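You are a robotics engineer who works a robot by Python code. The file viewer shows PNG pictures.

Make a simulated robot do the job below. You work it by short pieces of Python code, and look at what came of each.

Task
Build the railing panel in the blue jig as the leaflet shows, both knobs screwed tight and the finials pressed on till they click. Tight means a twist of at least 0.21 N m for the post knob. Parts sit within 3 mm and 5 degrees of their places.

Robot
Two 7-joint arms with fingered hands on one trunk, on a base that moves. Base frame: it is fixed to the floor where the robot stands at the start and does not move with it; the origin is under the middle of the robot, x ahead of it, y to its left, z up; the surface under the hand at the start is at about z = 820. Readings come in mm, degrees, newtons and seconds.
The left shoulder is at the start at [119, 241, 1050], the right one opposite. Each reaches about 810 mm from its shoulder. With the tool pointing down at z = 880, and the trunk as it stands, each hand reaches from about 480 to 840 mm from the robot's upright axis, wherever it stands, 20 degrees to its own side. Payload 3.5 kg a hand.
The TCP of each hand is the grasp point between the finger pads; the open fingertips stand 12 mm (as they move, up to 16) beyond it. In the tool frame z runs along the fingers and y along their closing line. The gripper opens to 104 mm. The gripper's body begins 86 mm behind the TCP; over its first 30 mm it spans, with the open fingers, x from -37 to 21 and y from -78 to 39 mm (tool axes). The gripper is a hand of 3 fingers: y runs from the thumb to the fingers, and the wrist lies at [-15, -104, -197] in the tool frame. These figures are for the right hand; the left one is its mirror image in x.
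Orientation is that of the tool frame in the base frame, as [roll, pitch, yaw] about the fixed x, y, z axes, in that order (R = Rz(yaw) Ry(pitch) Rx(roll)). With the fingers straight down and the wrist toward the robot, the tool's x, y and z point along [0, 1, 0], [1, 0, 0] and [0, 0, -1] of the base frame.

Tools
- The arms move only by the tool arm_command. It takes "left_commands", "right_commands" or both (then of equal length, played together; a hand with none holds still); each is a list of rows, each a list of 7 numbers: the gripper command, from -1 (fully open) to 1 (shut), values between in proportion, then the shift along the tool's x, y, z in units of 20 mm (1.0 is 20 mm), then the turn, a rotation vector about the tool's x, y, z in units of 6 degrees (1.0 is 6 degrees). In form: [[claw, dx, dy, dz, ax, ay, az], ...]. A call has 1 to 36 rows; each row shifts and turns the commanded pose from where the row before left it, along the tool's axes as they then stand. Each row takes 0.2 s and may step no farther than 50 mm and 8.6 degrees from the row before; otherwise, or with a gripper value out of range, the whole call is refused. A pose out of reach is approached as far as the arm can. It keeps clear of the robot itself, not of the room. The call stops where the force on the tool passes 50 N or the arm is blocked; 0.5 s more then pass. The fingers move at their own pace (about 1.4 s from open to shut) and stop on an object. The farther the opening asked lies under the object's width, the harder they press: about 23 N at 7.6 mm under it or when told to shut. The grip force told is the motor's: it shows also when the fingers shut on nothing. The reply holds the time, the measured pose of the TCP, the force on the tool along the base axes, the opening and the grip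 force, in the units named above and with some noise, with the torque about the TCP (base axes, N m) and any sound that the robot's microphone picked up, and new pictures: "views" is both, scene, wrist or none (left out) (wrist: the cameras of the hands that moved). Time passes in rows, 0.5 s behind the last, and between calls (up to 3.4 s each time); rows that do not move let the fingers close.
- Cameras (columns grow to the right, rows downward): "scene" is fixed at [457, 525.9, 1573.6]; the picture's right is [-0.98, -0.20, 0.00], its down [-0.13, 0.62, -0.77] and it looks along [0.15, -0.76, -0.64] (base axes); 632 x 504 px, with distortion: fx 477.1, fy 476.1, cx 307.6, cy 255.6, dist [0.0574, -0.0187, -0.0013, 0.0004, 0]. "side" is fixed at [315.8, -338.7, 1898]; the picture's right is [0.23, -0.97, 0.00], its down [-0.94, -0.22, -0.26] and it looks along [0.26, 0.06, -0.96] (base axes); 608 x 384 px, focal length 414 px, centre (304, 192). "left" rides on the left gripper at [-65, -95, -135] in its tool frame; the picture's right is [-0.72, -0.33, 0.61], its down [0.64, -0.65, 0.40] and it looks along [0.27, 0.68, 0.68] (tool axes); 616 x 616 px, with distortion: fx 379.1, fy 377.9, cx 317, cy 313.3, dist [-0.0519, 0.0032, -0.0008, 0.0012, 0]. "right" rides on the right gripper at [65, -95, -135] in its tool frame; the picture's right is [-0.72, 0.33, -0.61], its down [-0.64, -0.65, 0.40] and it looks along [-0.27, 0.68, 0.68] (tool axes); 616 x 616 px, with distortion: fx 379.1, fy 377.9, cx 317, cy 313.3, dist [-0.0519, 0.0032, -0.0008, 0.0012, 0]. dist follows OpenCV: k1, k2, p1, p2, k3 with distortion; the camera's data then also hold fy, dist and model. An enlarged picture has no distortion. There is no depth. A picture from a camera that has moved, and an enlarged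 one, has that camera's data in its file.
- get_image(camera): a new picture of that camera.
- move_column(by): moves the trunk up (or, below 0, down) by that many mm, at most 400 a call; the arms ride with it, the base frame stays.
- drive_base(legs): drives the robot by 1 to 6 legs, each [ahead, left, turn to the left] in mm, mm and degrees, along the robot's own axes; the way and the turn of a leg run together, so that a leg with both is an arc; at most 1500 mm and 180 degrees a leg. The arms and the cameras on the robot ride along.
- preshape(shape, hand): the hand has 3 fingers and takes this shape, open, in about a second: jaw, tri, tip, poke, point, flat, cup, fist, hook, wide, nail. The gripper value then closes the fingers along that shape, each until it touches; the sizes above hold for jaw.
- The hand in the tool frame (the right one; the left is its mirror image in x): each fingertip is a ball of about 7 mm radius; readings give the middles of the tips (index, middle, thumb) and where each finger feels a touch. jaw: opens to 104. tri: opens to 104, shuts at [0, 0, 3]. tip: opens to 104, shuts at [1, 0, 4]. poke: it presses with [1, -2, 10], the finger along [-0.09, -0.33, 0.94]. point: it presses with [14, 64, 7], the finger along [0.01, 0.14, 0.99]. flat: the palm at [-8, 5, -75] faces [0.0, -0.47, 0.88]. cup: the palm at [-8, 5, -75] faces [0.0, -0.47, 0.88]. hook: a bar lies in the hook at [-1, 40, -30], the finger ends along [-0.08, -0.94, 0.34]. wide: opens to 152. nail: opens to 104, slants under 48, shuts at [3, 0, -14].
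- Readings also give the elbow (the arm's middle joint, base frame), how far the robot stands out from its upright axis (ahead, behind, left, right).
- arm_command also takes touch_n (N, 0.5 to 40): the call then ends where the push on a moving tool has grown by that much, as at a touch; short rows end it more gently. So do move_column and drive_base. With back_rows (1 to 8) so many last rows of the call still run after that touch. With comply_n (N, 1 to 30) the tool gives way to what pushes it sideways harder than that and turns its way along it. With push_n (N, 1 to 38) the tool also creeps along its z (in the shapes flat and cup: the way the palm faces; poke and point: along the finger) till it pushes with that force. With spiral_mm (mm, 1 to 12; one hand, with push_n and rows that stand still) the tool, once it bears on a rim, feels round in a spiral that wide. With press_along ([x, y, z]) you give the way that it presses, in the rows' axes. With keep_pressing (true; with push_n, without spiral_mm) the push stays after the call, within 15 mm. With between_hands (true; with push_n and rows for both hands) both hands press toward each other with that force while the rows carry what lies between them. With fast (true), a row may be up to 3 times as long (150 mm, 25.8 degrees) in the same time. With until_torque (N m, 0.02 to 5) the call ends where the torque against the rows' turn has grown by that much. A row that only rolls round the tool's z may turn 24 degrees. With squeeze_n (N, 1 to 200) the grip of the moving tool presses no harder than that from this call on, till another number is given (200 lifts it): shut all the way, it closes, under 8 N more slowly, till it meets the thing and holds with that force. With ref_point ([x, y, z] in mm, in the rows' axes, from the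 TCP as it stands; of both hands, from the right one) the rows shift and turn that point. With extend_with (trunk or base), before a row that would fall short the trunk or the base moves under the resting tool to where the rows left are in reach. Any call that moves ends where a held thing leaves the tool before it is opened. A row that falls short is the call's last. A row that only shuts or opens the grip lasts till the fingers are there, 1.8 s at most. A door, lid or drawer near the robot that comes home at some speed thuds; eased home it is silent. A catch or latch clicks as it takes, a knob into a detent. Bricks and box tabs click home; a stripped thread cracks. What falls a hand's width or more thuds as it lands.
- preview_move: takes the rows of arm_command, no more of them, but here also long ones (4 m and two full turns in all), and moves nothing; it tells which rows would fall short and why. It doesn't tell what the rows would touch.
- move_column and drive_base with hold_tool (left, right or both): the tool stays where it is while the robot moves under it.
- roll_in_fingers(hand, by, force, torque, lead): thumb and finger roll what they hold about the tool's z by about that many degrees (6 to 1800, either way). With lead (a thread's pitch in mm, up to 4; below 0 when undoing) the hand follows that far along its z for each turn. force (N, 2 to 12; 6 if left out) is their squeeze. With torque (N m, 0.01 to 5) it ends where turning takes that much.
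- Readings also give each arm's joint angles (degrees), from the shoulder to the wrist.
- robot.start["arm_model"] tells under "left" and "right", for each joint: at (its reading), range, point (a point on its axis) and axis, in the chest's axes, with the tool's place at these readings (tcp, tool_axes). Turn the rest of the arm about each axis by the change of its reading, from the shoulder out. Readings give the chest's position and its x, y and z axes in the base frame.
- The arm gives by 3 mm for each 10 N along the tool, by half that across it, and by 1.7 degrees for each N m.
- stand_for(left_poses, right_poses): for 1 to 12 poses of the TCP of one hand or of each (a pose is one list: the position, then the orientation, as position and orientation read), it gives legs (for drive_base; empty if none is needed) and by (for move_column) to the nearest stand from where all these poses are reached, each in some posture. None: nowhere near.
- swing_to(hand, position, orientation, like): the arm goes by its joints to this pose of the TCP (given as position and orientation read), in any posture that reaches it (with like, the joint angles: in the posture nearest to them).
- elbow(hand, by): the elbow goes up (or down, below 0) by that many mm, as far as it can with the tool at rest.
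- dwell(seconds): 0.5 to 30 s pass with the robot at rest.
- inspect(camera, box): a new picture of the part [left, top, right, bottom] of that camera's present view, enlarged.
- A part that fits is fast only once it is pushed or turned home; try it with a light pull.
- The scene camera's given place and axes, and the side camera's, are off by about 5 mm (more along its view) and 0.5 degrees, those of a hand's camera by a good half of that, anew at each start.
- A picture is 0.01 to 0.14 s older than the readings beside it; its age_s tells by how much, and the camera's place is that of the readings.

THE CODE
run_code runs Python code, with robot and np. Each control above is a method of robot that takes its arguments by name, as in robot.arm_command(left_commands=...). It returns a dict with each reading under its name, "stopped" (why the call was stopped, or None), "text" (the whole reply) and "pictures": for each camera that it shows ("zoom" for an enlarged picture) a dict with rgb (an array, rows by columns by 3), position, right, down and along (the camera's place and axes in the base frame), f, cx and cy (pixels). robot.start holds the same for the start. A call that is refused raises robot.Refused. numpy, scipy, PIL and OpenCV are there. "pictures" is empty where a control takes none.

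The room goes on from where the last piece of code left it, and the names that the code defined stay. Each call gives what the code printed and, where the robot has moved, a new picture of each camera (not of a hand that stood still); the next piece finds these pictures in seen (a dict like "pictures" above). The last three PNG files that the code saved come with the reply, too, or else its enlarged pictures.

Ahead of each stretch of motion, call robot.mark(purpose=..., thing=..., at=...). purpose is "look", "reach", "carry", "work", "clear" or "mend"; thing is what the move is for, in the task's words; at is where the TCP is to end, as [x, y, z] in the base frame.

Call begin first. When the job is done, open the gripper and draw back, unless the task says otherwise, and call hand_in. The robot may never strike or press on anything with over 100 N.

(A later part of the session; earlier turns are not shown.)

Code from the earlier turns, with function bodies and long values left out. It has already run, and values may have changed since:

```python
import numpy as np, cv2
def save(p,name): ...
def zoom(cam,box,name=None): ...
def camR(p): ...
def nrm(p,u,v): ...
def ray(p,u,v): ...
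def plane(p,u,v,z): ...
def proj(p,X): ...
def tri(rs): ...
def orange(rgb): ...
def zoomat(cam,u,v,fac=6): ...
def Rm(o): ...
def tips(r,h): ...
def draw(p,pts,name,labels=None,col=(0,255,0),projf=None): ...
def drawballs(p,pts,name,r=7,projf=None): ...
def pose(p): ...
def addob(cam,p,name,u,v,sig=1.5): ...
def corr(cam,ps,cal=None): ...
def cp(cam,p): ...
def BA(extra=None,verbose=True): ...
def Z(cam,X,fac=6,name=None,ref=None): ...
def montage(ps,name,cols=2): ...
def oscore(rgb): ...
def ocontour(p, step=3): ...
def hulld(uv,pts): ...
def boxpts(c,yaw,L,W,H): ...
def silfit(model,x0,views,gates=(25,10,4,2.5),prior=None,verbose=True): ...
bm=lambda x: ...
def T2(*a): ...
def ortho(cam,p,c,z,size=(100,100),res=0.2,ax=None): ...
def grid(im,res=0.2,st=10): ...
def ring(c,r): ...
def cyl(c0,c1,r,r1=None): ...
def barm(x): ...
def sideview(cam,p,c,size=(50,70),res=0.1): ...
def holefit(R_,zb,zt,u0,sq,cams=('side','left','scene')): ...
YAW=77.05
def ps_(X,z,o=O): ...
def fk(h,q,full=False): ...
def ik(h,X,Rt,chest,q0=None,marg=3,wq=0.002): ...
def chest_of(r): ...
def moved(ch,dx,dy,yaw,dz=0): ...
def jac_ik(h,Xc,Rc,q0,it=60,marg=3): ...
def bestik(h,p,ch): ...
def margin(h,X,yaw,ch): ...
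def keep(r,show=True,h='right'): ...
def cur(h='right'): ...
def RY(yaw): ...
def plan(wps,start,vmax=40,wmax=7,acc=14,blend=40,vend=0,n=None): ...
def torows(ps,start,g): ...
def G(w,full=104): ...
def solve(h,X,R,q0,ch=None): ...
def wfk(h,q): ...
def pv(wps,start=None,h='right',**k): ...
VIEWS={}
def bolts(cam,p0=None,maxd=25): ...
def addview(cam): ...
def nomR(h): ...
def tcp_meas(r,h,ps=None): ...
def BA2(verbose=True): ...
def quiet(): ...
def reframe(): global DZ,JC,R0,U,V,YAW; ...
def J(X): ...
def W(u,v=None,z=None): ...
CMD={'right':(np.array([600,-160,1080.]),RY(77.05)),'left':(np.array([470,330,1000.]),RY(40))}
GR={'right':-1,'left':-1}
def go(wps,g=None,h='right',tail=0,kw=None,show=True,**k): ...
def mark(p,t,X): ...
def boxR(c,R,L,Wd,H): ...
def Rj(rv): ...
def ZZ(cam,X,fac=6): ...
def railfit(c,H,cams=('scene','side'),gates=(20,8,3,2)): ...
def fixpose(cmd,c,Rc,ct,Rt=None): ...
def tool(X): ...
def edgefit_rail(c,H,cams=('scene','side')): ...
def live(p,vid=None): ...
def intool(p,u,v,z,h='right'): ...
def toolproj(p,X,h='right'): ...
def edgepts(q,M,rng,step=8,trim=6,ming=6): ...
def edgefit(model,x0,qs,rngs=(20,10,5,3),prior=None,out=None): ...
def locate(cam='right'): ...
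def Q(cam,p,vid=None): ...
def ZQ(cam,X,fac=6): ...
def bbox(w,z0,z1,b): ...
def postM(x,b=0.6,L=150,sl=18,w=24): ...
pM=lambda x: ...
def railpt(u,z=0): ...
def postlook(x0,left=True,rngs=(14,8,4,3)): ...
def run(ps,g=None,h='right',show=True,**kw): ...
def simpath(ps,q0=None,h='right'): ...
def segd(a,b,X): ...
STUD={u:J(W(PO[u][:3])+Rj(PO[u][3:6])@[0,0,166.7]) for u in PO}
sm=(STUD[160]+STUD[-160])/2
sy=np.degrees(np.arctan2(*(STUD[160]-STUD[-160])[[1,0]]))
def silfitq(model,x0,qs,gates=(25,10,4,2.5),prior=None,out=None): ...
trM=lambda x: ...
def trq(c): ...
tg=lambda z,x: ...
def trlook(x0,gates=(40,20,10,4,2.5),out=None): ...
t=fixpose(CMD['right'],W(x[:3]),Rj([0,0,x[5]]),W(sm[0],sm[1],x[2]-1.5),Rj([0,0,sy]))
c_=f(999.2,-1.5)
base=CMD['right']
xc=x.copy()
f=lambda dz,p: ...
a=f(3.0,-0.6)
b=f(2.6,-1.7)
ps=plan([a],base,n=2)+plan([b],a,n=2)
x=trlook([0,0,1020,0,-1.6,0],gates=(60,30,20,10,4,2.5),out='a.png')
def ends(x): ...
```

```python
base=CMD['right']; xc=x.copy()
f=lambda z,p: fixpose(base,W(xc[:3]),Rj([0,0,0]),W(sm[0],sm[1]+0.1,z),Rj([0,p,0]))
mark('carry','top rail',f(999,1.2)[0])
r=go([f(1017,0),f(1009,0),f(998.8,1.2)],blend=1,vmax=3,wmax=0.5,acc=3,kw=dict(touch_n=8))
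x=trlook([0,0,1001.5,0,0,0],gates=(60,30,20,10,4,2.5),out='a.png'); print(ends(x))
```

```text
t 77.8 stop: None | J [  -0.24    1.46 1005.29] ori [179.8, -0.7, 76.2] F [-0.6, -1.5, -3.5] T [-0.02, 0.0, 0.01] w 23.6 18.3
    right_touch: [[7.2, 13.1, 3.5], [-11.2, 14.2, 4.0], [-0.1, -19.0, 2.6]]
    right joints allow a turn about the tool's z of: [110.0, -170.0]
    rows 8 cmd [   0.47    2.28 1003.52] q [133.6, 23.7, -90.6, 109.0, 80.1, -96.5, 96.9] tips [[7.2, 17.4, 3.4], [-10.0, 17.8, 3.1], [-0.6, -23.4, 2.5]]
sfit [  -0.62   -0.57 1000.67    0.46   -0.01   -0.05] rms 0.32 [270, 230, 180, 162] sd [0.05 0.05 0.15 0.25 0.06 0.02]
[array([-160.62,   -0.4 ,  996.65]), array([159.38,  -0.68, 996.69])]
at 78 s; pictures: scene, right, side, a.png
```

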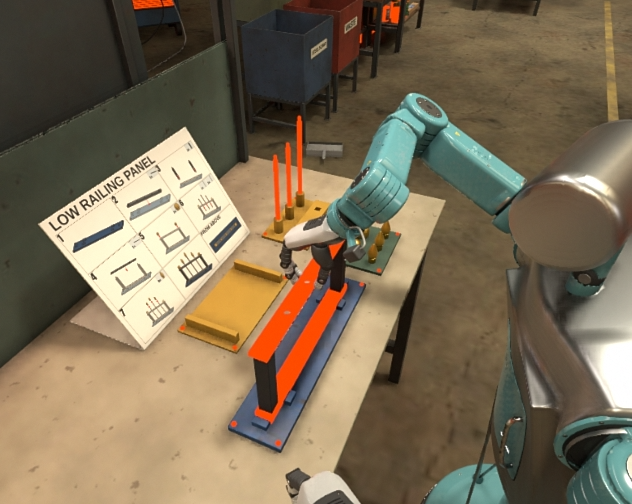

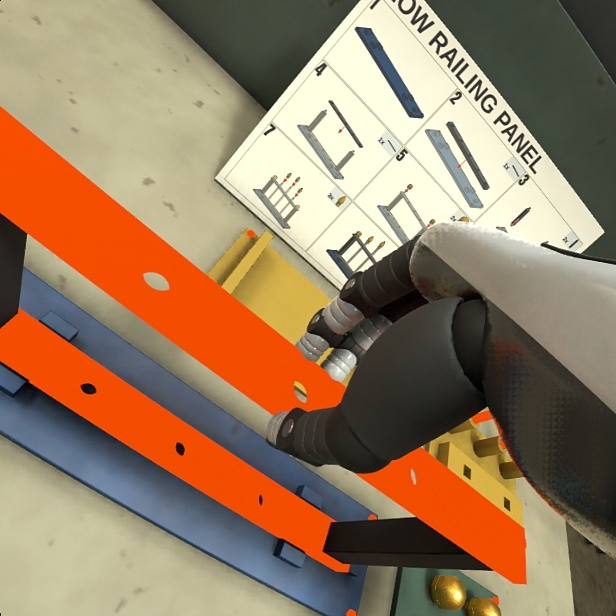

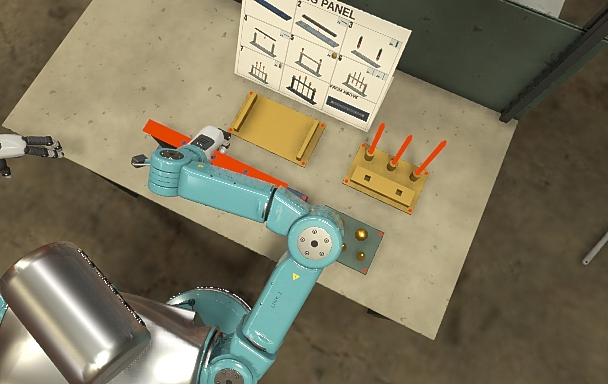

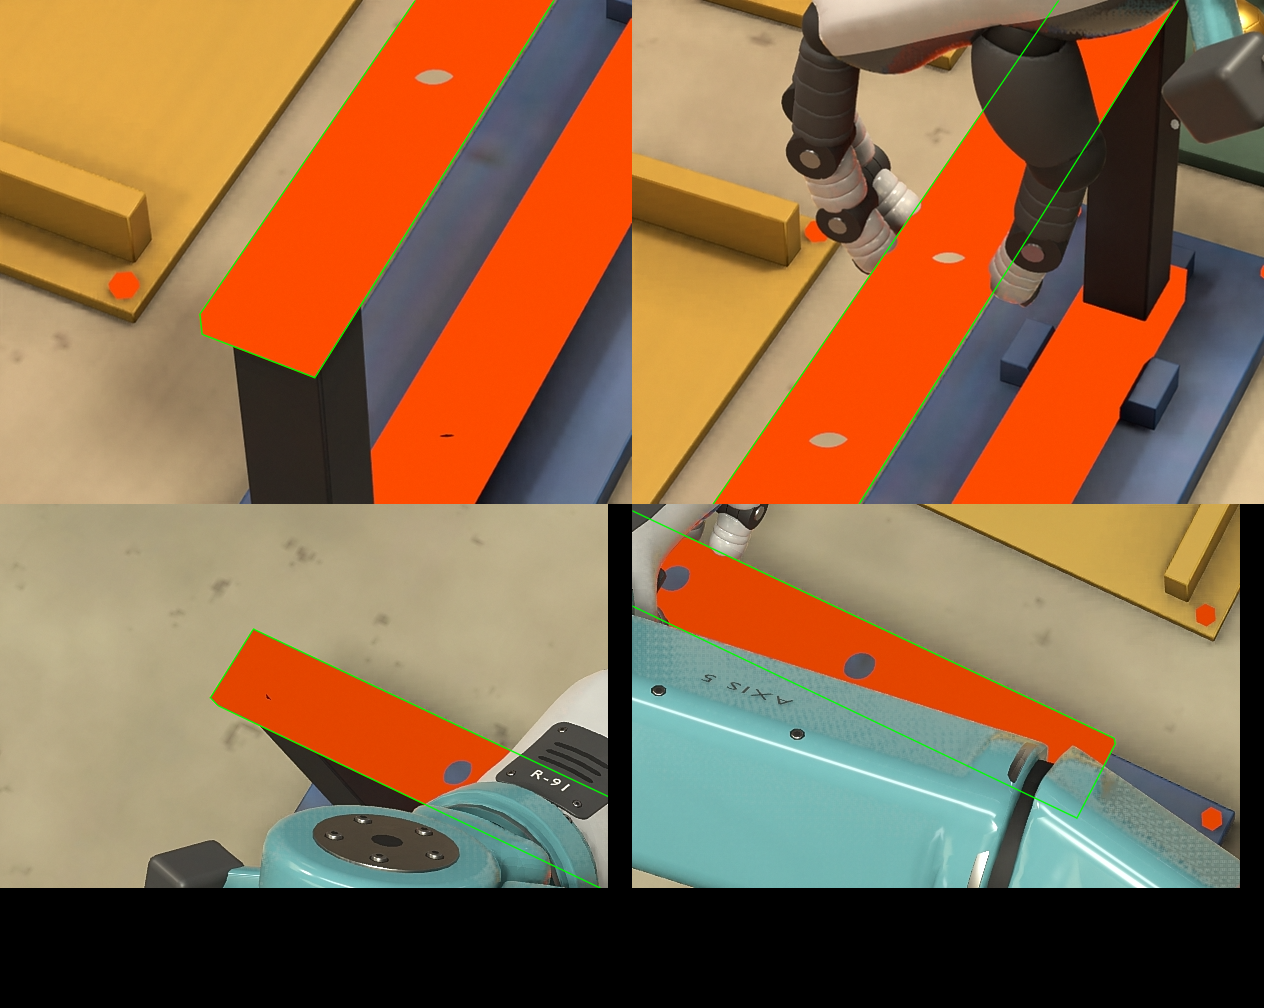

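```python
c=J(CMD['right'][0]); Rc=CMD['right'][1]
mark('clear','top rail',W(150,10,1060))
r=go([],g=G(56),tail=1,show=False)
r=go([(W(c[0],c[1],1058),Rc),(W(240,16,1060),RY(80)),(W(300,16,1000),RY(83))],blend=[22,50],vmax=40,acc=10)
mark('reach','post knob',W(319,16,845))
r=keep(robot.preshape(shape='tip',hand='right')); print(r['right_fingertips']); GR['right']=-1
locate()
ka=ZQ('side',W(350,0,845)); kb=ZQ('scene',W(350,0,845)); kc=ZQ('right',W(330,10,845),4); kd=ZQ('left',W(-160,0,1008),6)
montage([ka,kb,kc,kd],'a.png')
```

```text
t 82.1 stop: None | J [299.01  16.46 997.79] ori [-180.0, -0.8, 82.9] F [0.4, -0.4, 0.7] T [0.02, -0.01, 0.0] w 56.2 0.2
    right joints allow a turn about the tool's z of: [140.0, -170.0]
    rows 13 cmd [ 300.   16. 1000.] q [129.7, 82.8, -83.3, 125.6, 82.3, -88.3, 49.1] tips [[5.7, 35.3, 3.2], [-10.8, 35.0, 3.9], [-0.1, -35.8, 3.3]]
t 83.0 stop: None | J [298.8   16.51 997.99] ori [-179.9, -0.7, 82.9] F [0.6, -0.2, -0.3] T [0.02, -0.01, -0.02] w 99.0 0.1
[[-0.3, 58.5, 1.9], [-9.1, -3.7, -41.4], [0.5, -59.2, 1.7]]
right24 ['J3', 'J4', 'R4', 'S1', 'S2', 'G1', 'G2']
  tcp [300.02  15.41 997.5 ] [-179.87   -0.73   82.93] cmd [ 299.91   16.   1000.08]
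at 83 s; pictures: scene, right, side, a.png
```

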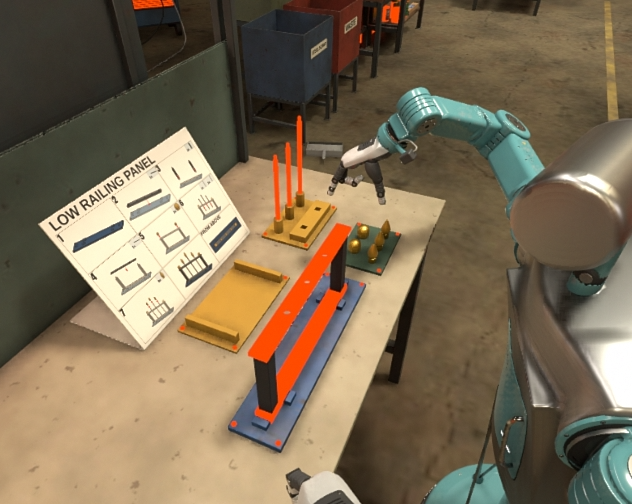

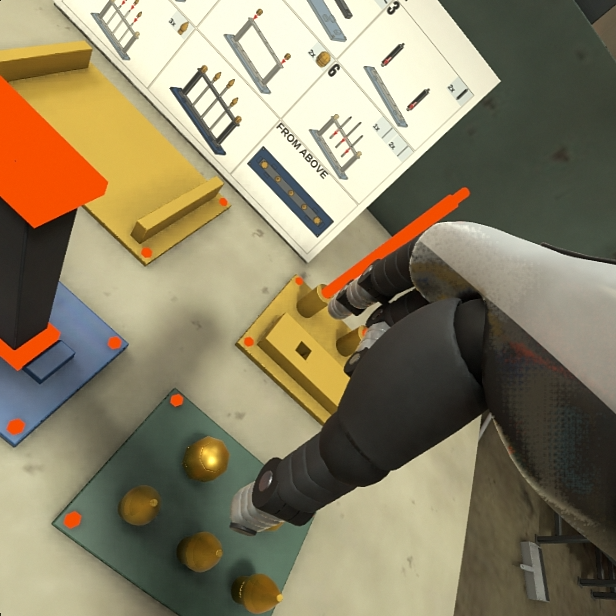

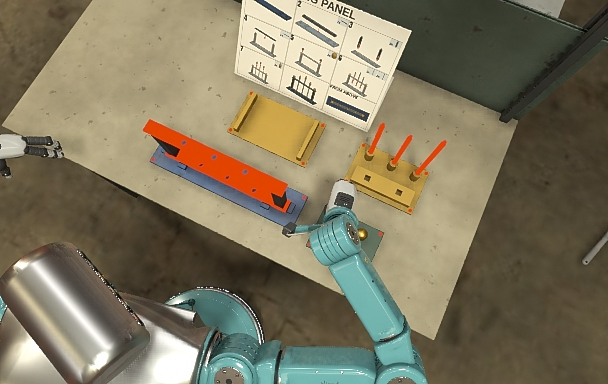

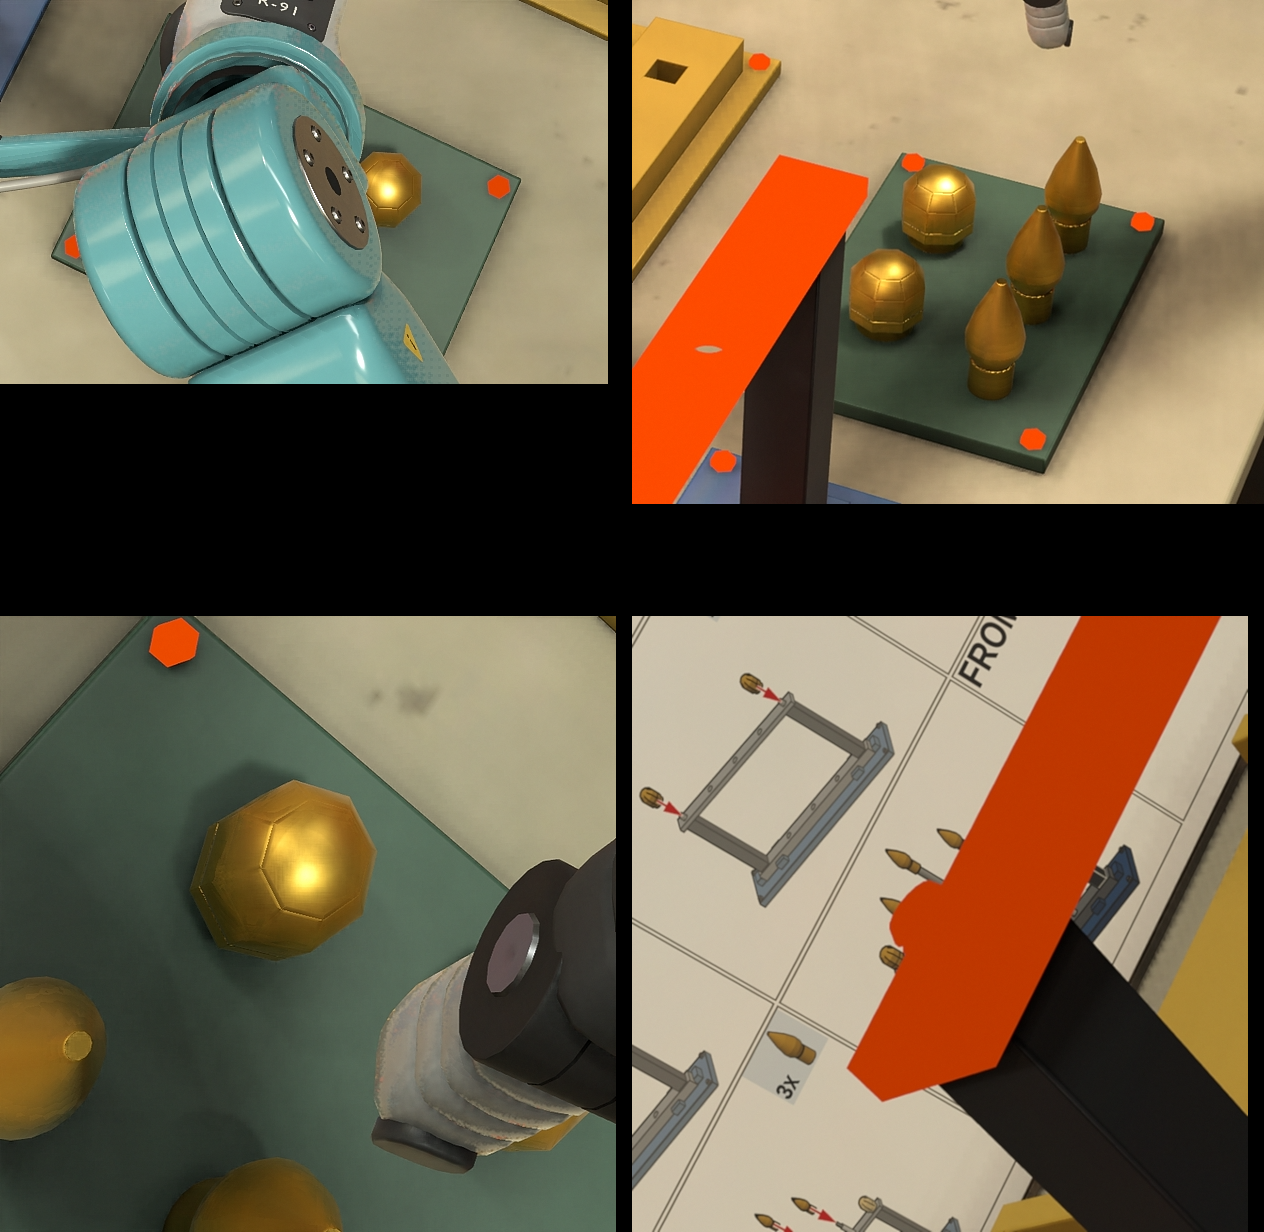

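```python
def octa(a,z,ang): 
    t=np.radians(ang+22.5+45*np.arange(8)); r=a/np.cos(np.pi/8); return np.stack([r*np.cos(t),r*np.sin(t),np.full(8,z)],1)
def knobloc(s,ang=0):
    rc,hc,a,z2,a2,z3=s
    return np.vstack([ring([0,0,0],rc),octa(a,hc,ang),octa(a,z2,ang),octa(a2,z3,ang)])
def knobM(x,s): return [W(x[:3])+knobloc(s,x[3])@Rj([0,0,0]).T]
s0=[12,5.8,14.2,22.5,9.5,30.5]
best=[]
for a0 in (0,15,30):
    x=edgefit(lambda x:knobM([x[0],x[1],826.5,x[2]],x[3:]),[318.6,15.8,a0,*s0],[kb,kc],rngs=(10,6,3),prior=lambda x:(x[3:]-s0)/1.0)
    best.append(x)
x=edgefit(lambda x:knobM([x[0],x[1],826.5,x[2]],x[3:]),best[0],[kb,kc],rngs=(3,),prior=lambda x:(x[3:]-s0)/1.0,out='a.png')
import glob,os
fs=sorted(glob.glob('*_zoom.png')); print(len(fs),fs[-3:])
for a0 in (0,15,30): edgefit(lambda y:knobM([y[0],y[1],826.5,y[2]],x[3:]),[382.3,15.6,a0],[kb,ka],rngs=(6,3))
```

```text
efit [319.26  16.65   3.91   7.71   7.07  15.28  20.96   9.73  30.56] inliers 35 / 61 sd [0.18 0.21 1.11 1.46 0.41 0.13 0.75 0.69 0.72]
efit [317.97  15.96  22.18   5.39   7.7   14.74  24.43   9.78  31.65] inliers 83 / 87 sd [0.09 0.12 0.51 0.   0.3  0.06 0.4  0.89 0.9 ]
code44:27: RuntimeWarning: invalid value encountered in sqrt
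  print('efit',x,'inliers',int((np.abs(s.fun)<1).sum()),'/',len(s.fun),'sd',np.sqrt(np.diag(np.linalg.pinv(s.jac.T@s.jac))))
efit [317.96  15.94  22.18   5.37   7.72  14.74  24.47   9.61  31.81] inliers 83 / 87 sd [0.09 0.12 0.51  nan 0.3  0.06 0.4  0.83 0.83]
efit [319.26  16.65   3.91   7.09   7.07  15.28  20.96   9.73  30.56] inliers 24 / 52 sd [0.31 0.28 2.27 0.93 0.62 0.15 0.97 0.81 0.74]
0 []
efit [382.35  16.17  16.73] inliers 18 / 37 sd [0.33 0.22 2.72]
efit [382.26  16.22  17.17] inliers 17 / 37 sd [0.29 0.21 2.73]
efit [382.4   16.27  17.57] inliers 17 / 35 sd [0.27 0.21 2.76]
at 83 s; pictures: a.png
```

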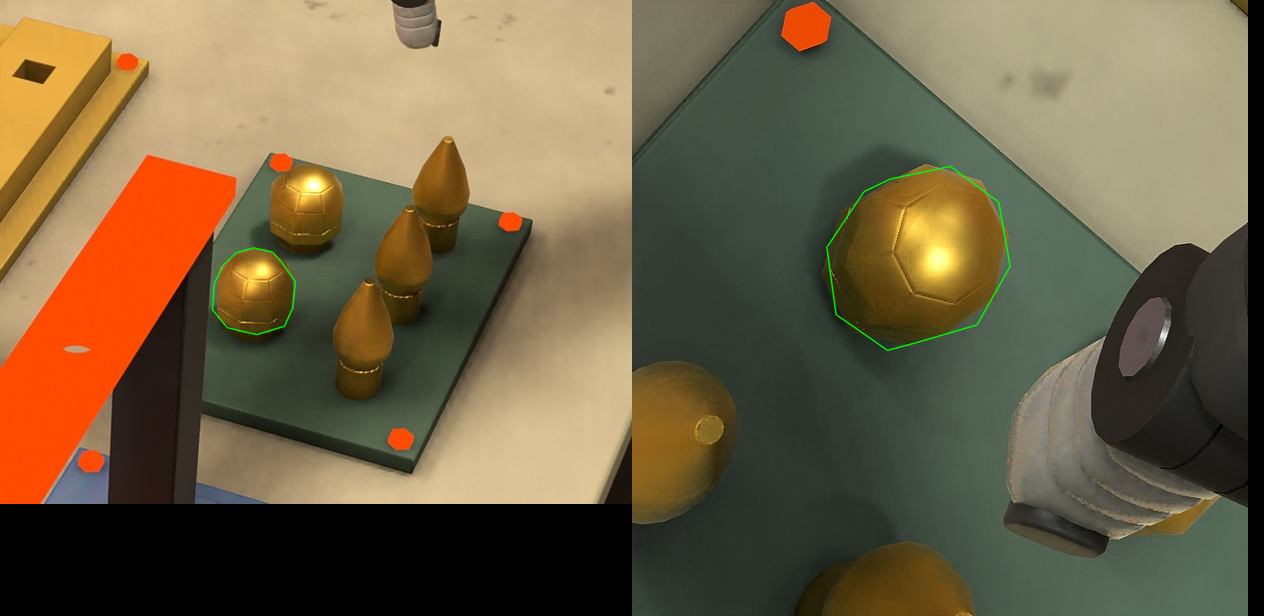

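```python
s0=np.array([11.5,7,14.74,24.4,9.7,31.7])
x=edgefit(lambda x:knobM([x[0],x[1],826.5,x[2]],x[3:]),[318,15.95,22.2,*s0],[kb,kc],rngs=(5,3),prior=lambda x:(x[3:]-s0)/np.array([.1,1,1,1,1,1]),out='a.png')
KS=x[3:]; K1=x[:3]
for a0 in (10,25): K2=edgefit(lambda y:knobM([y[0],y[1],826.5,y[2]],KS),[382.0,15.8,a0],[kb,ka],rngs=(6,3),out='b.png')
for d in ('.','..','/workdir/runs/start0'): print(d,sorted(os.listdir(d))[:5],len(os.listdir(d)))
```

```text
efit [318.01  16.    22.21  11.47   7.54  14.74  24.32   9.72  31.72] inliers 89 / 90 sd [0.12 0.16 0.51 0.12 0.53 0.05 0.47 0.65 0.67]
efit [381.95  15.94  21.29] inliers 32 / 35 sd [0.17 0.12 1.72]
efit [381.95  15.94  21.47] inliers 31 / 35 sd [0.17 0.13 1.77]
. ['.link', '.mark', '.new', '.shown', 'a.png'] 11
.. ['start0'] 1
/workdir/runs/start0 ['.link', '.mark', '.new', '.shown', 'a.png'] 11
at 83 s; pictures: a.png, b.png
```

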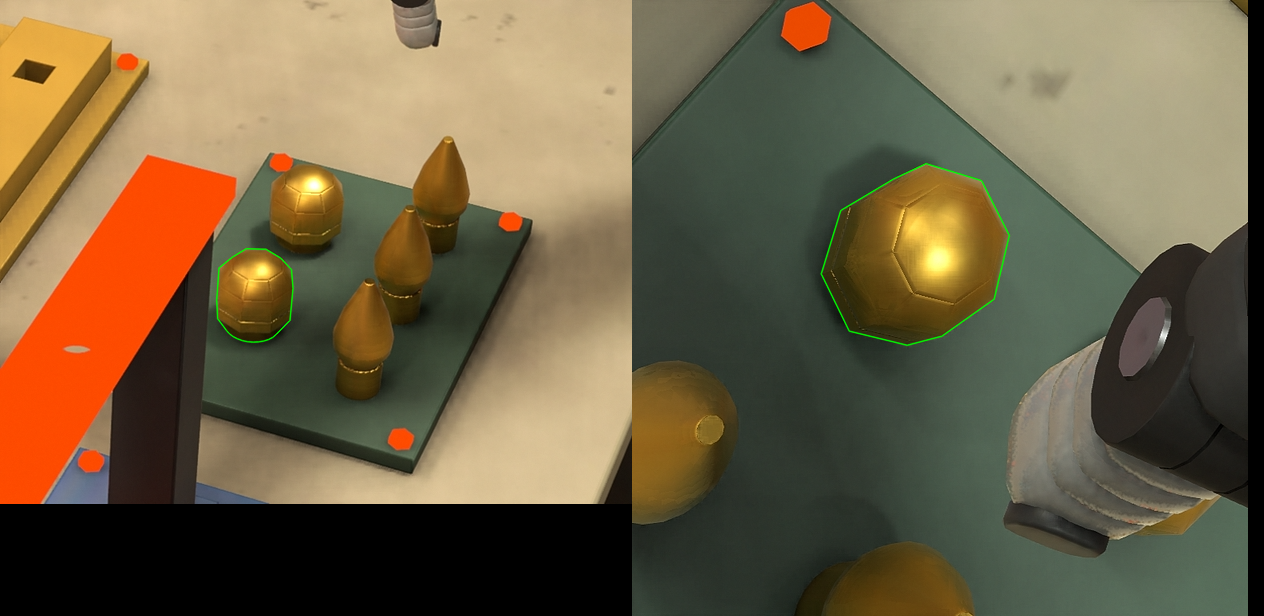

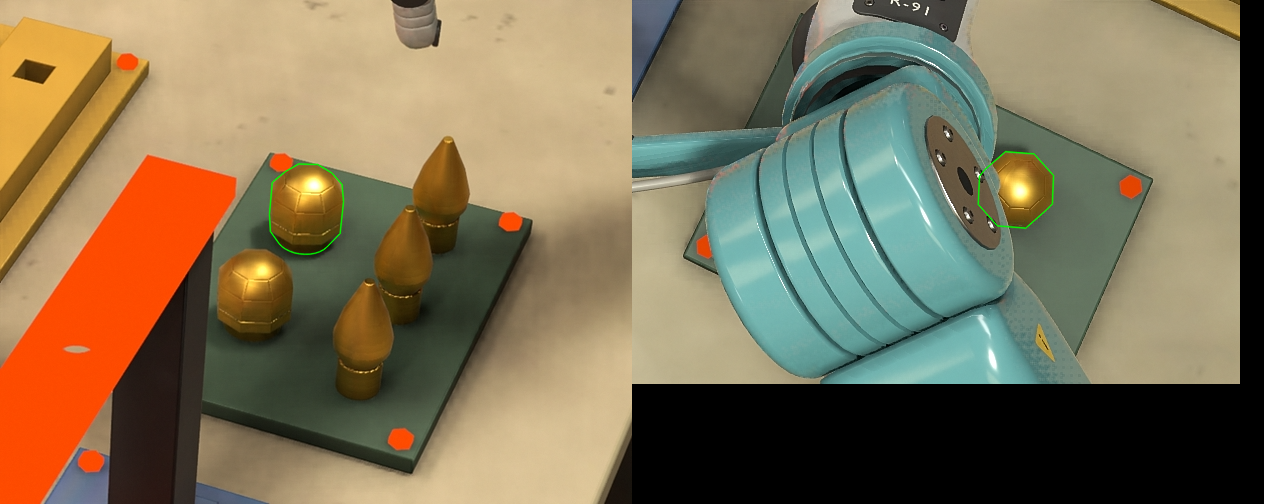

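```python
def sync():
    v=[v for v in VIEWS if v.startswith('right')][-1]; CMD['right']=tuple(np.array(a) for a in VIEWS[v]['tcp'])
sync()
RK=RY(YAW+67.5)
wps=[(W(K1[0],K1[1],925),RK),(W(K1[0],K1[1],872),RK)]
ps=plan(wps,CMD['right'],blend=20,vmax=30,wmax=8,acc=9)
for (q,e),p in list(zip(simpath(ps),ps))[::3]: print(J(p[0]).round(),q.round(),round(e))
print(robot.preview_move(right_commands=torows(ps,CMD['right'],0))['text'].split('\n')[0])
mark('reach','post knob',W(K1[0],K1[1],845))
r=run(ps,g=G(45))
locate()
kc=Q('right',zoom('right',[170,350,350,530])); kb=ZQ('scene',W(320,16,865))
x=edgefit(lambda y:knobM([y[0],y[1],826.5,y[2]],KS),K1,[kb,kc],rngs=(10,6,3),out='a.png')
```

```text
[300.  15. 996.] [129.  83. -83. 126.  83. -87.  47.] 0
[305.  16. 976.] [127.  88. -85. 123.  90. -77.  26.] 0
[312.  16. 950.] [123.  90. -88. 116. 103. -70.  -7.] 0
[318.  16. 911.] [119.  88. -92. 108. 115. -70. -37.] 0
[318.  16. 872.] [115.  89. -96. 109. 114. -63. -40.] 0
every row is in reach
t 86.2 stop: None | J [317.72  15.92 870.47] ori [-180.0, 0.3, 144.6] F [0.1, 0.2, 0.1] T [-0.03, 0.03, -0.01] w 43.1 0.1
    right joints allow a turn about the tool's z of: [180.0, -150.0]
    rows 13 cmd [318.01  16.   872.  ] q [110.2, 89.1, -90.6, 108.8, 113.6, -63.4, -39.9] tips [[0.3, 29.2, 3.8], [-8.5, -3.5, -46.6], [-0.3, -29.6, 2.9]]
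right25 ['J1', 'J3', 'J4', 'R2', 'S1', 'G1', 'G2']
  tcp [318.66  17.04 871.31] [-179.86    0.34  144.77] cmd [317.74  16.9  871.89]
efit [317.97  16.02  22.64] inliers 66 / 82 sd [0.04 0.04 0.64]
at 86 s; pictures: scene, right, side, a.png
```

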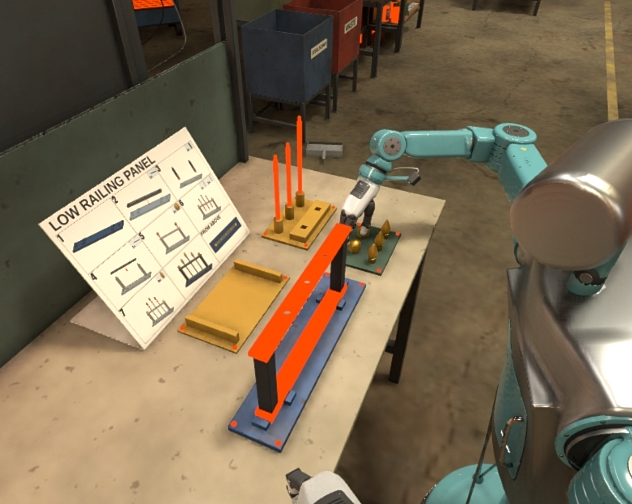

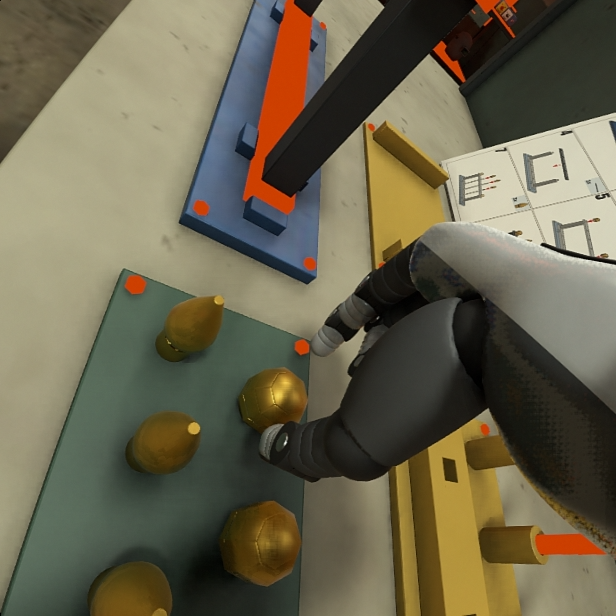

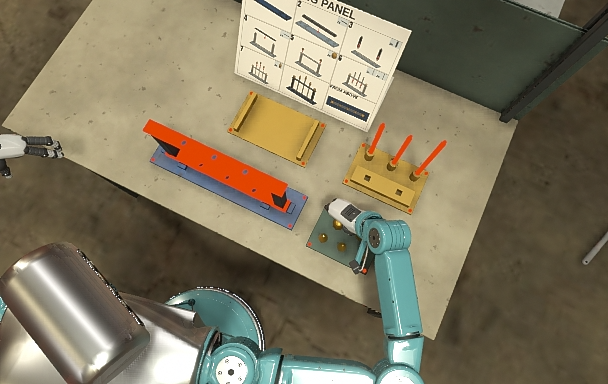

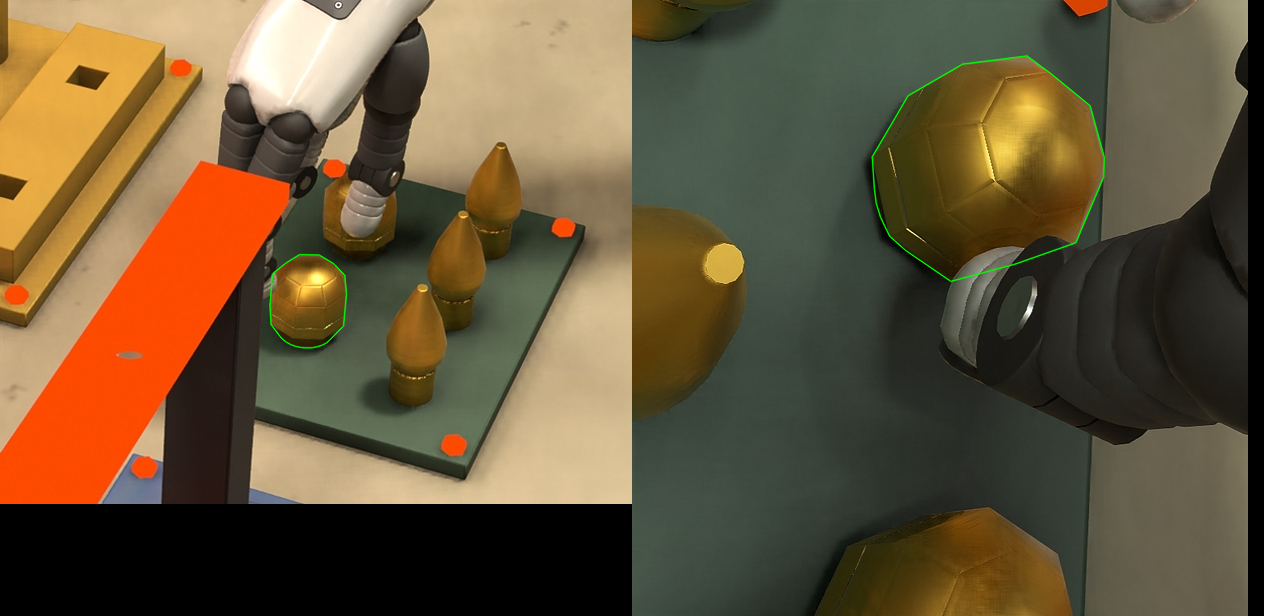

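```python
sync()
yt=RK[:,1]
tgt=W(x[0],x[1],845.7)+0.5*yt
mark('reach','post knob',tgt)
r=go([(tgt,RK)],acc=7)
if not r['stopped']: r=go([],g=1,tail=1,kw=dict(squeeze_n=9))
locate()
kc=Q('right',zoom('right',[220,310,380,470])); kb=ZQ('scene',W(320,16,865))
x=edgefit(lambda y:knobM([y[0],y[1],826.5,y[2]],KS),K1,[kb,kc],rngs=(10,6,3),out='a.png')
```

```text
t 87.3 stop: None | J [314.74  15.69 844.76] ori [179.8, -0.2, 144.8] F [-1.3, -0.6, 0.0] T [-0.02, 0.02, 0.0] w 43.1 0.0
    right joints allow a turn about the tool's z of: [180.0, -150.0]
    rows 4 cmd [317.5   16.21 845.7 ] q [107.0, 89.2, -92.4, 108.8, 113.5, -59.0, -42.1] tips [[0.3, 29.2, 3.8], [-8.5, -3.5, -46.6], [-0.3, -29.6, 2.9]]
t 89.1 stop: None | J [314.83  15.71 844.66] ori [179.9, -0.2, 144.8] F [-1.0, 1.1, 0.2] T [-0.02, -0.01, 0.01] w 25.4 9.4
    left_mean force: [-0.11, -0.12, -0.06]
    right_mean force: [0.03, -0.1, 0.29]
    right_touch: [[0.9, 13.7, 3.6], -, [-0.1, -16.4, 3.4]]
    right joints allow a turn about the tool's z of: [180.0, -150.0]
    rows 1 cmd [317.5   16.21 845.7 ] q [107.0, 89.2, -92.4, 108.8, 113.5, -59.0, -42.1] tips [[1.1, 17.3, 3.9], [-8.9, -2.5, -52.8], [-0.1, -20.7, 2.7]]
right26 ['J1', 'J3', 'J4', 'R2', 'G2']
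  tcp [316.8   16.95 844.6 ] [179.83  -0.1  144.72] cmd [317.38  16.63 845.54]
efit [317.29  16.2   23.45] inliers 61 / 80 sd [0.04 0.04 0.51]
at 89 s; pictures: scene, right, side, a.png
```

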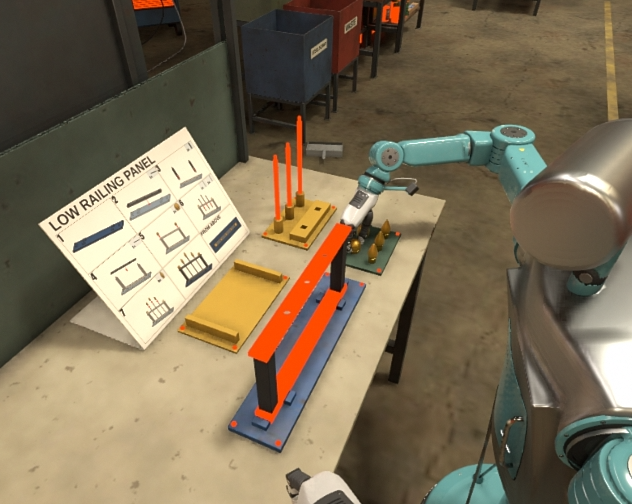

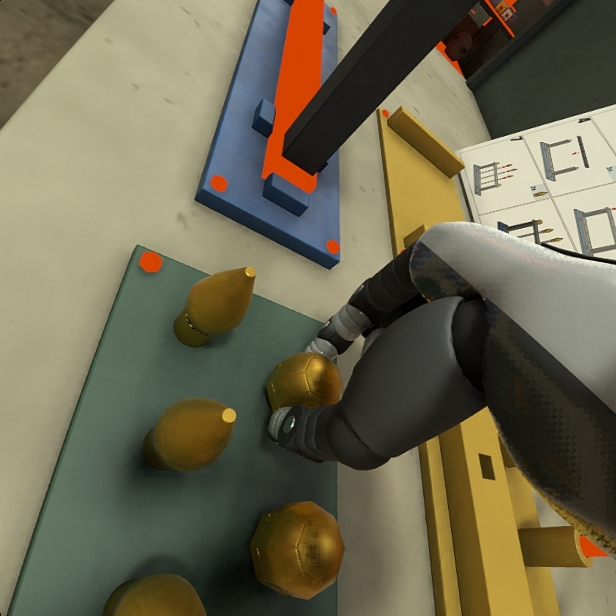

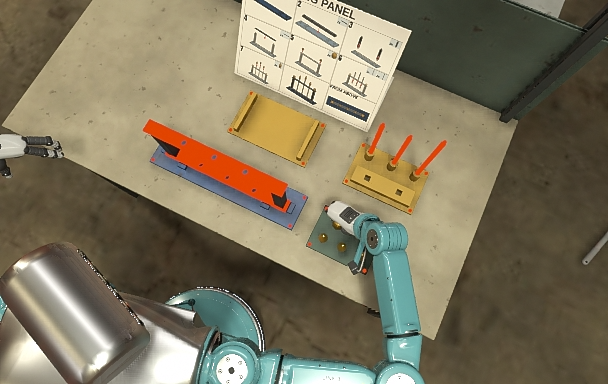

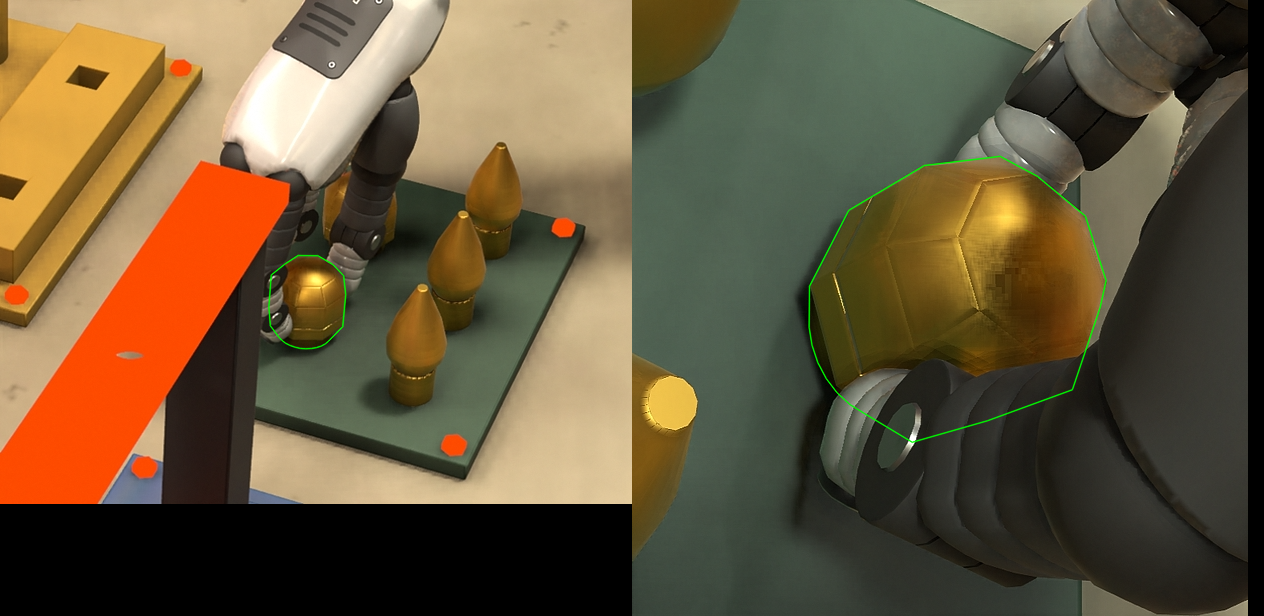

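```python
sync()
X,R=CMD['right']; kin=R.T@(W(x[0],x[1],826.5)-X); print('knob foot in tool',kin)
def handfor(foot,R,kin): return W(foot)-R@kin
c=J(X)
sL=STUD[-160]
wps=[(W(c[0],c[1],935),RK),(W(285,10,1062),RK),(handfor([sL[0],sL[1],1044],RK,kin),RK),(handfor([sL[0],sL[1],1018.5],RK,kin),RK)]
ps=plan(wps,CMD['right'],blend=[30,45,14],vmax=44,acc=9)
for (q,e),p in list(zip(simpath(ps),ps))[::3]: print(J(p[0]).round(),q.round(),round(e))
pvw=robot.preview_move(right_commands=torows(ps,CMD['right'],0))['text'].split('\n')[0]; print(pvw,len(ps))
if 'every row' in pvw:
    mark('carry','post knob',ps[-1][0])
    r=run(ps)
    locate();locate('left')
    def knobM6(y): return [W(y[:3])+knobloc(KS,0)@Rj(y[3:6]).T]
    def knobM6(y): return [W(y[:3])+knobloc(KS,y[5])@Rj([y[3],y[4],0]).T]
    def knoblook(y0,left=True,rngs=(14,8,4,3)):
        c=np.array(y0[:3])+[0,0,12]
        qs=[Q('right',zoom('right',[220,310,380,470])),ZQ('scene',W(c)),ZQ('side',W(c))]+([ZQ('left',W(c),6)] if left else [])
        return edgefit(knobM6,y0,qs,rngs=rngs,out='a.png'),qs
    y,qs=knoblook([sL[0],sL[1],1018.5,0,0,23])
```

```text
knob foot in tool [ 0.48 -0.79 18.1 ]
[317.  17. 850.] [107.  89. -92. 109. 114. -60. -42.] 0
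[317.  17. 914.] [114.  88. -86. 108. 115. -70. -37.] 0
[ 291.   12. 1032.] [125.  79. -77. 102. 118. -87. -24.] 0
[ 177.    8. 1062.] [128.  63. -77. 105. 114. -82.  -6.] 0
[  51.    5. 1062.] [129.  44. -80. 102. 107. -75.   9.] 0
[ -74.    3. 1062.] [130.  23. -83.  88. 102. -71.  16.] 0
[-160.    1. 1055.] [129.   7. -84.  73. 101. -69.  15.] 0
every row is in reach 21
t 93.7 stop: None | J [-160.81    1.93 1038.  ] ori [179.9, 0.0, 144.6] F [0.3, -0.2, -1.1] T [0.0, 0.02, 0.01] w 23.9 9.2
    right_touch: [[0.1, 14.1, 4.8], -, [1.1, -15.0, 2.4]]
    right joints allow a turn about the tool's z of: [90.0, -50.0]
    rows 21 cmd [-160.73    0.93 1036.6 ] q [127.7, 7.3, -85.5, 74.4, 99.3, -66.7, 16.5] tips [[-0.5, 19.1, 4.3], [-8.3, -1.8, -59.4], [0.7, -20.3, 3.6]]
right27 ['J2']
  tcp [-160.64    1.58 1036.8 ] [-179.98   -0.01  144.63] cmd [-160.83    0.85 1036.66]
left28 ['J1', 'J2', 'R4', 'S1', 'S2']
  tcp [-364.8  -191.61  997.03] [-179.98    0.01   39.93] cmd [-365.31 -192.89  998.85]
efit [-161.29    0.69 1018.64   -2.72    1.74   20.96] inliers 80 / 141 sd [0.14 0.12 0.05 0.45 0.43 0.55]
at 94 s; pictures: scene, right, side, a.png
```

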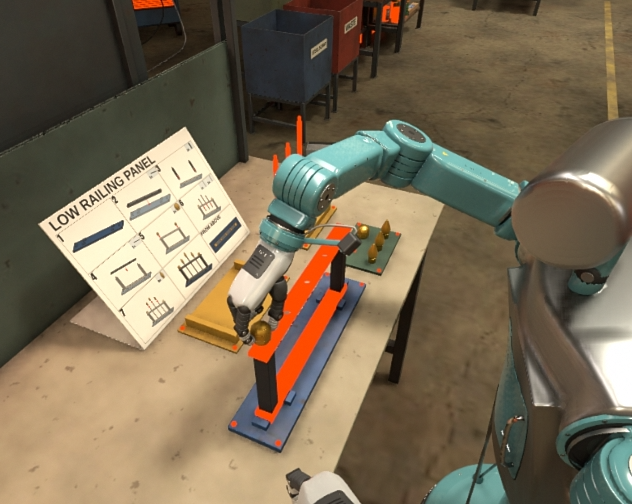

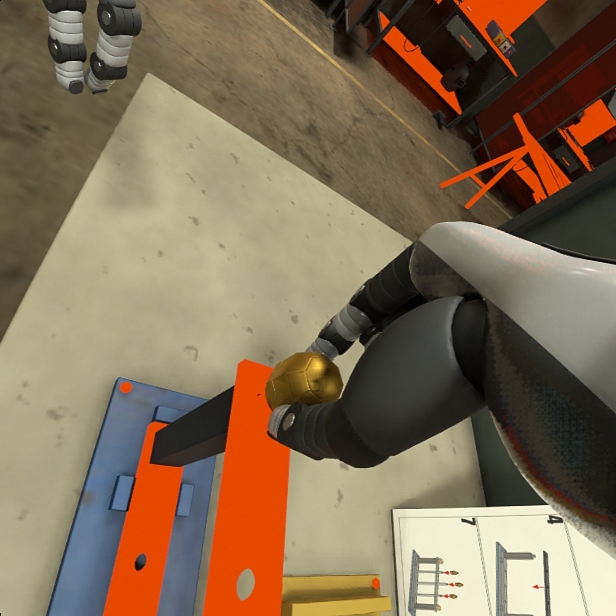

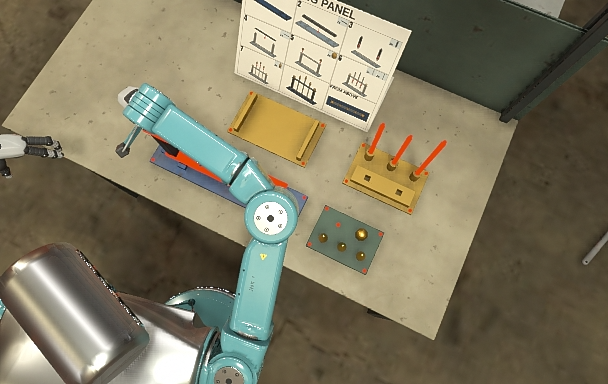

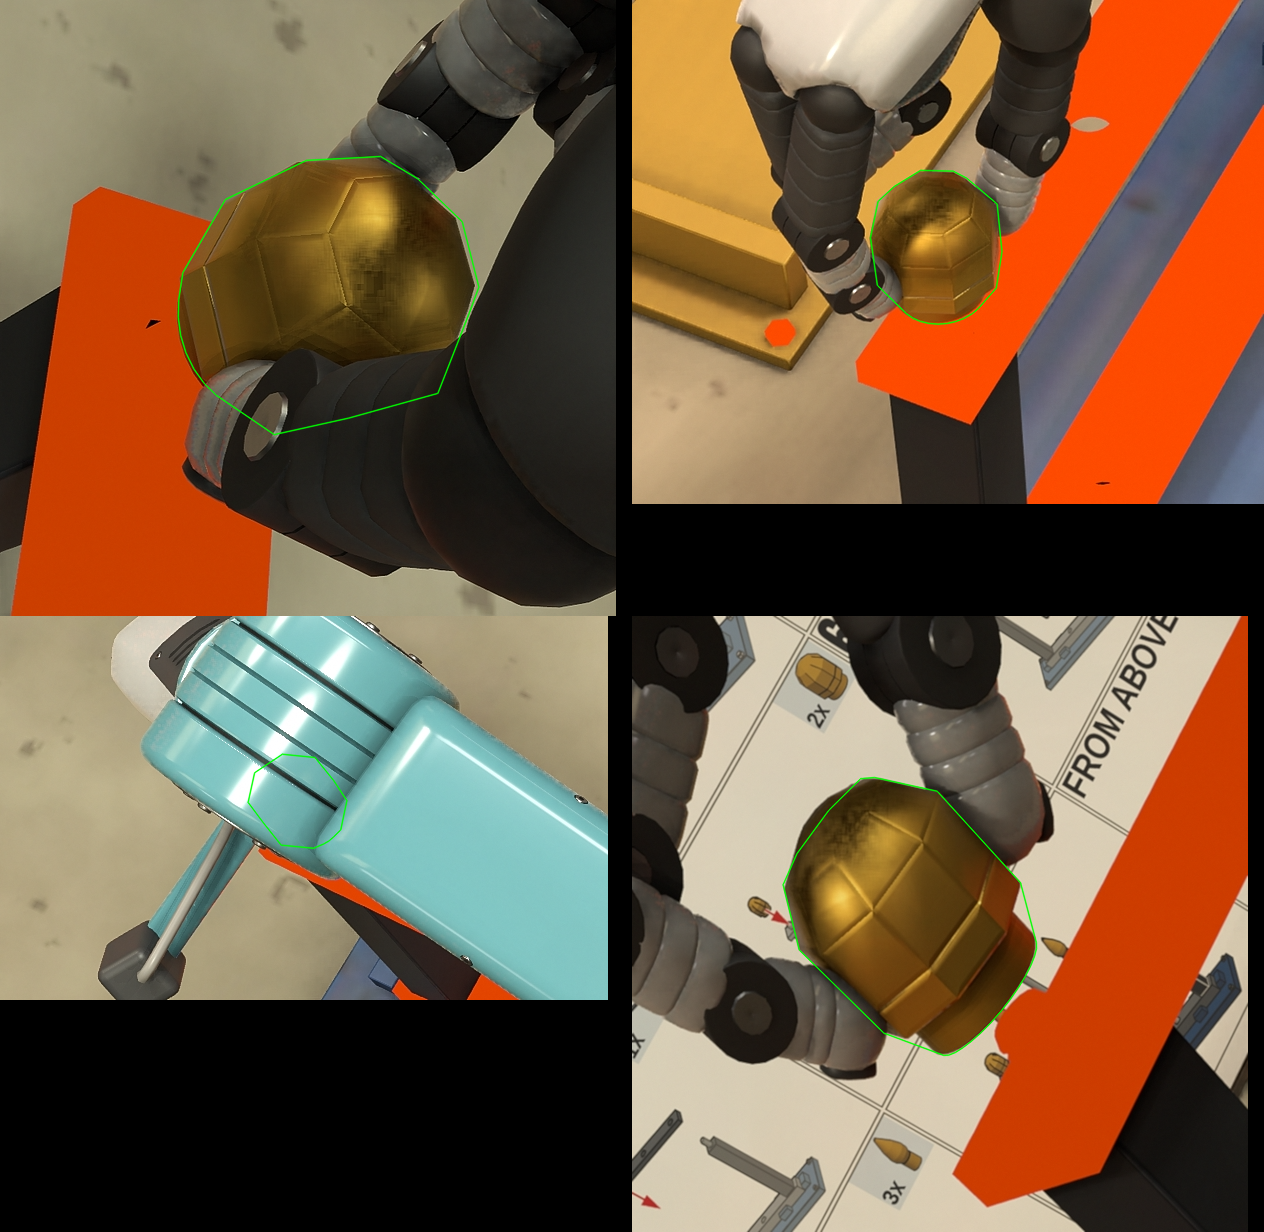

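```python
def knobloc2(s,ang):
    rc,h1,a1,h2,a2,h3,a3,h4=s
    return np.vstack([ring([0,0,0],rc),octa(a1,h1,ang),octa(a2,h2,ang),octa(a3,h3,ang),octa(a3*0.5,h4,ang)])
s2=np.array([11.3,6.5,14.5,22,14.8,30,10.2,33])
km=lambda y,s:[W(y[:3])+knobloc2(s,y[5])@Rj([y[3],y[4],0]).T]
qk=[qs[0],qs[1],qs[3]]
yy=edgefit(lambda y:km(y,y[6:]),[*y[:3],0,0,23,*s2],qk,rngs=(8,5,3),prior=lambda y:(y[6:]-s2)/1.0,out='a.png')
KS2=yy[6:]
def postonly(u,x0=None,cams=('scene','left')):
    qs=[ZQ('scene',W(u,0,890),6),ZQ('scene',W(u,0,965),6)]
    if 'left' in cams: qs+=[ZQ('left',W(u,0,890),4),ZQ('left',W(u,0,965),4)]
    if 'side' in cams: qs+=[ZQ('side',W(u,0,930),6)]
    if 'right' in cams: qs+=[ZQ('right',W(u,0,930),2.2)]
    x=edgefit(lambda x:pM([x[0],x[1],846.9,*x[2:]])[:1],[u,0,0,0,0] if x0 is None else x0,qs,rngs=(10,5,3))
    st=J(W(x[0],x[1],846.9)+Rj(x[2:5])@[0,0,166.7]); print('stud',st); return st
sL=postonly(-160,cams=('scene','left','right'))
```

```text
efit [-160.94    1.32 1018.68   -1.66    0.66   21.71   11.47    6.27   14.79   23.2    15.06   28.26   12.24   33.54] inliers 127 / 159 sd [0.14 0.2  0.13 0.65 0.48 0.46 0.19 0.23 0.1  0.24 0.07 0.3  0.21 0.19]
efit [-160.32   -0.08   -0.25    0.23    2.01] inliers 452 / 486 sd [0.05 0.06 0.05 0.05 0.26]
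stud [-159.65    0.66 1013.6 ]
at 94 s; pictures: a.png
```

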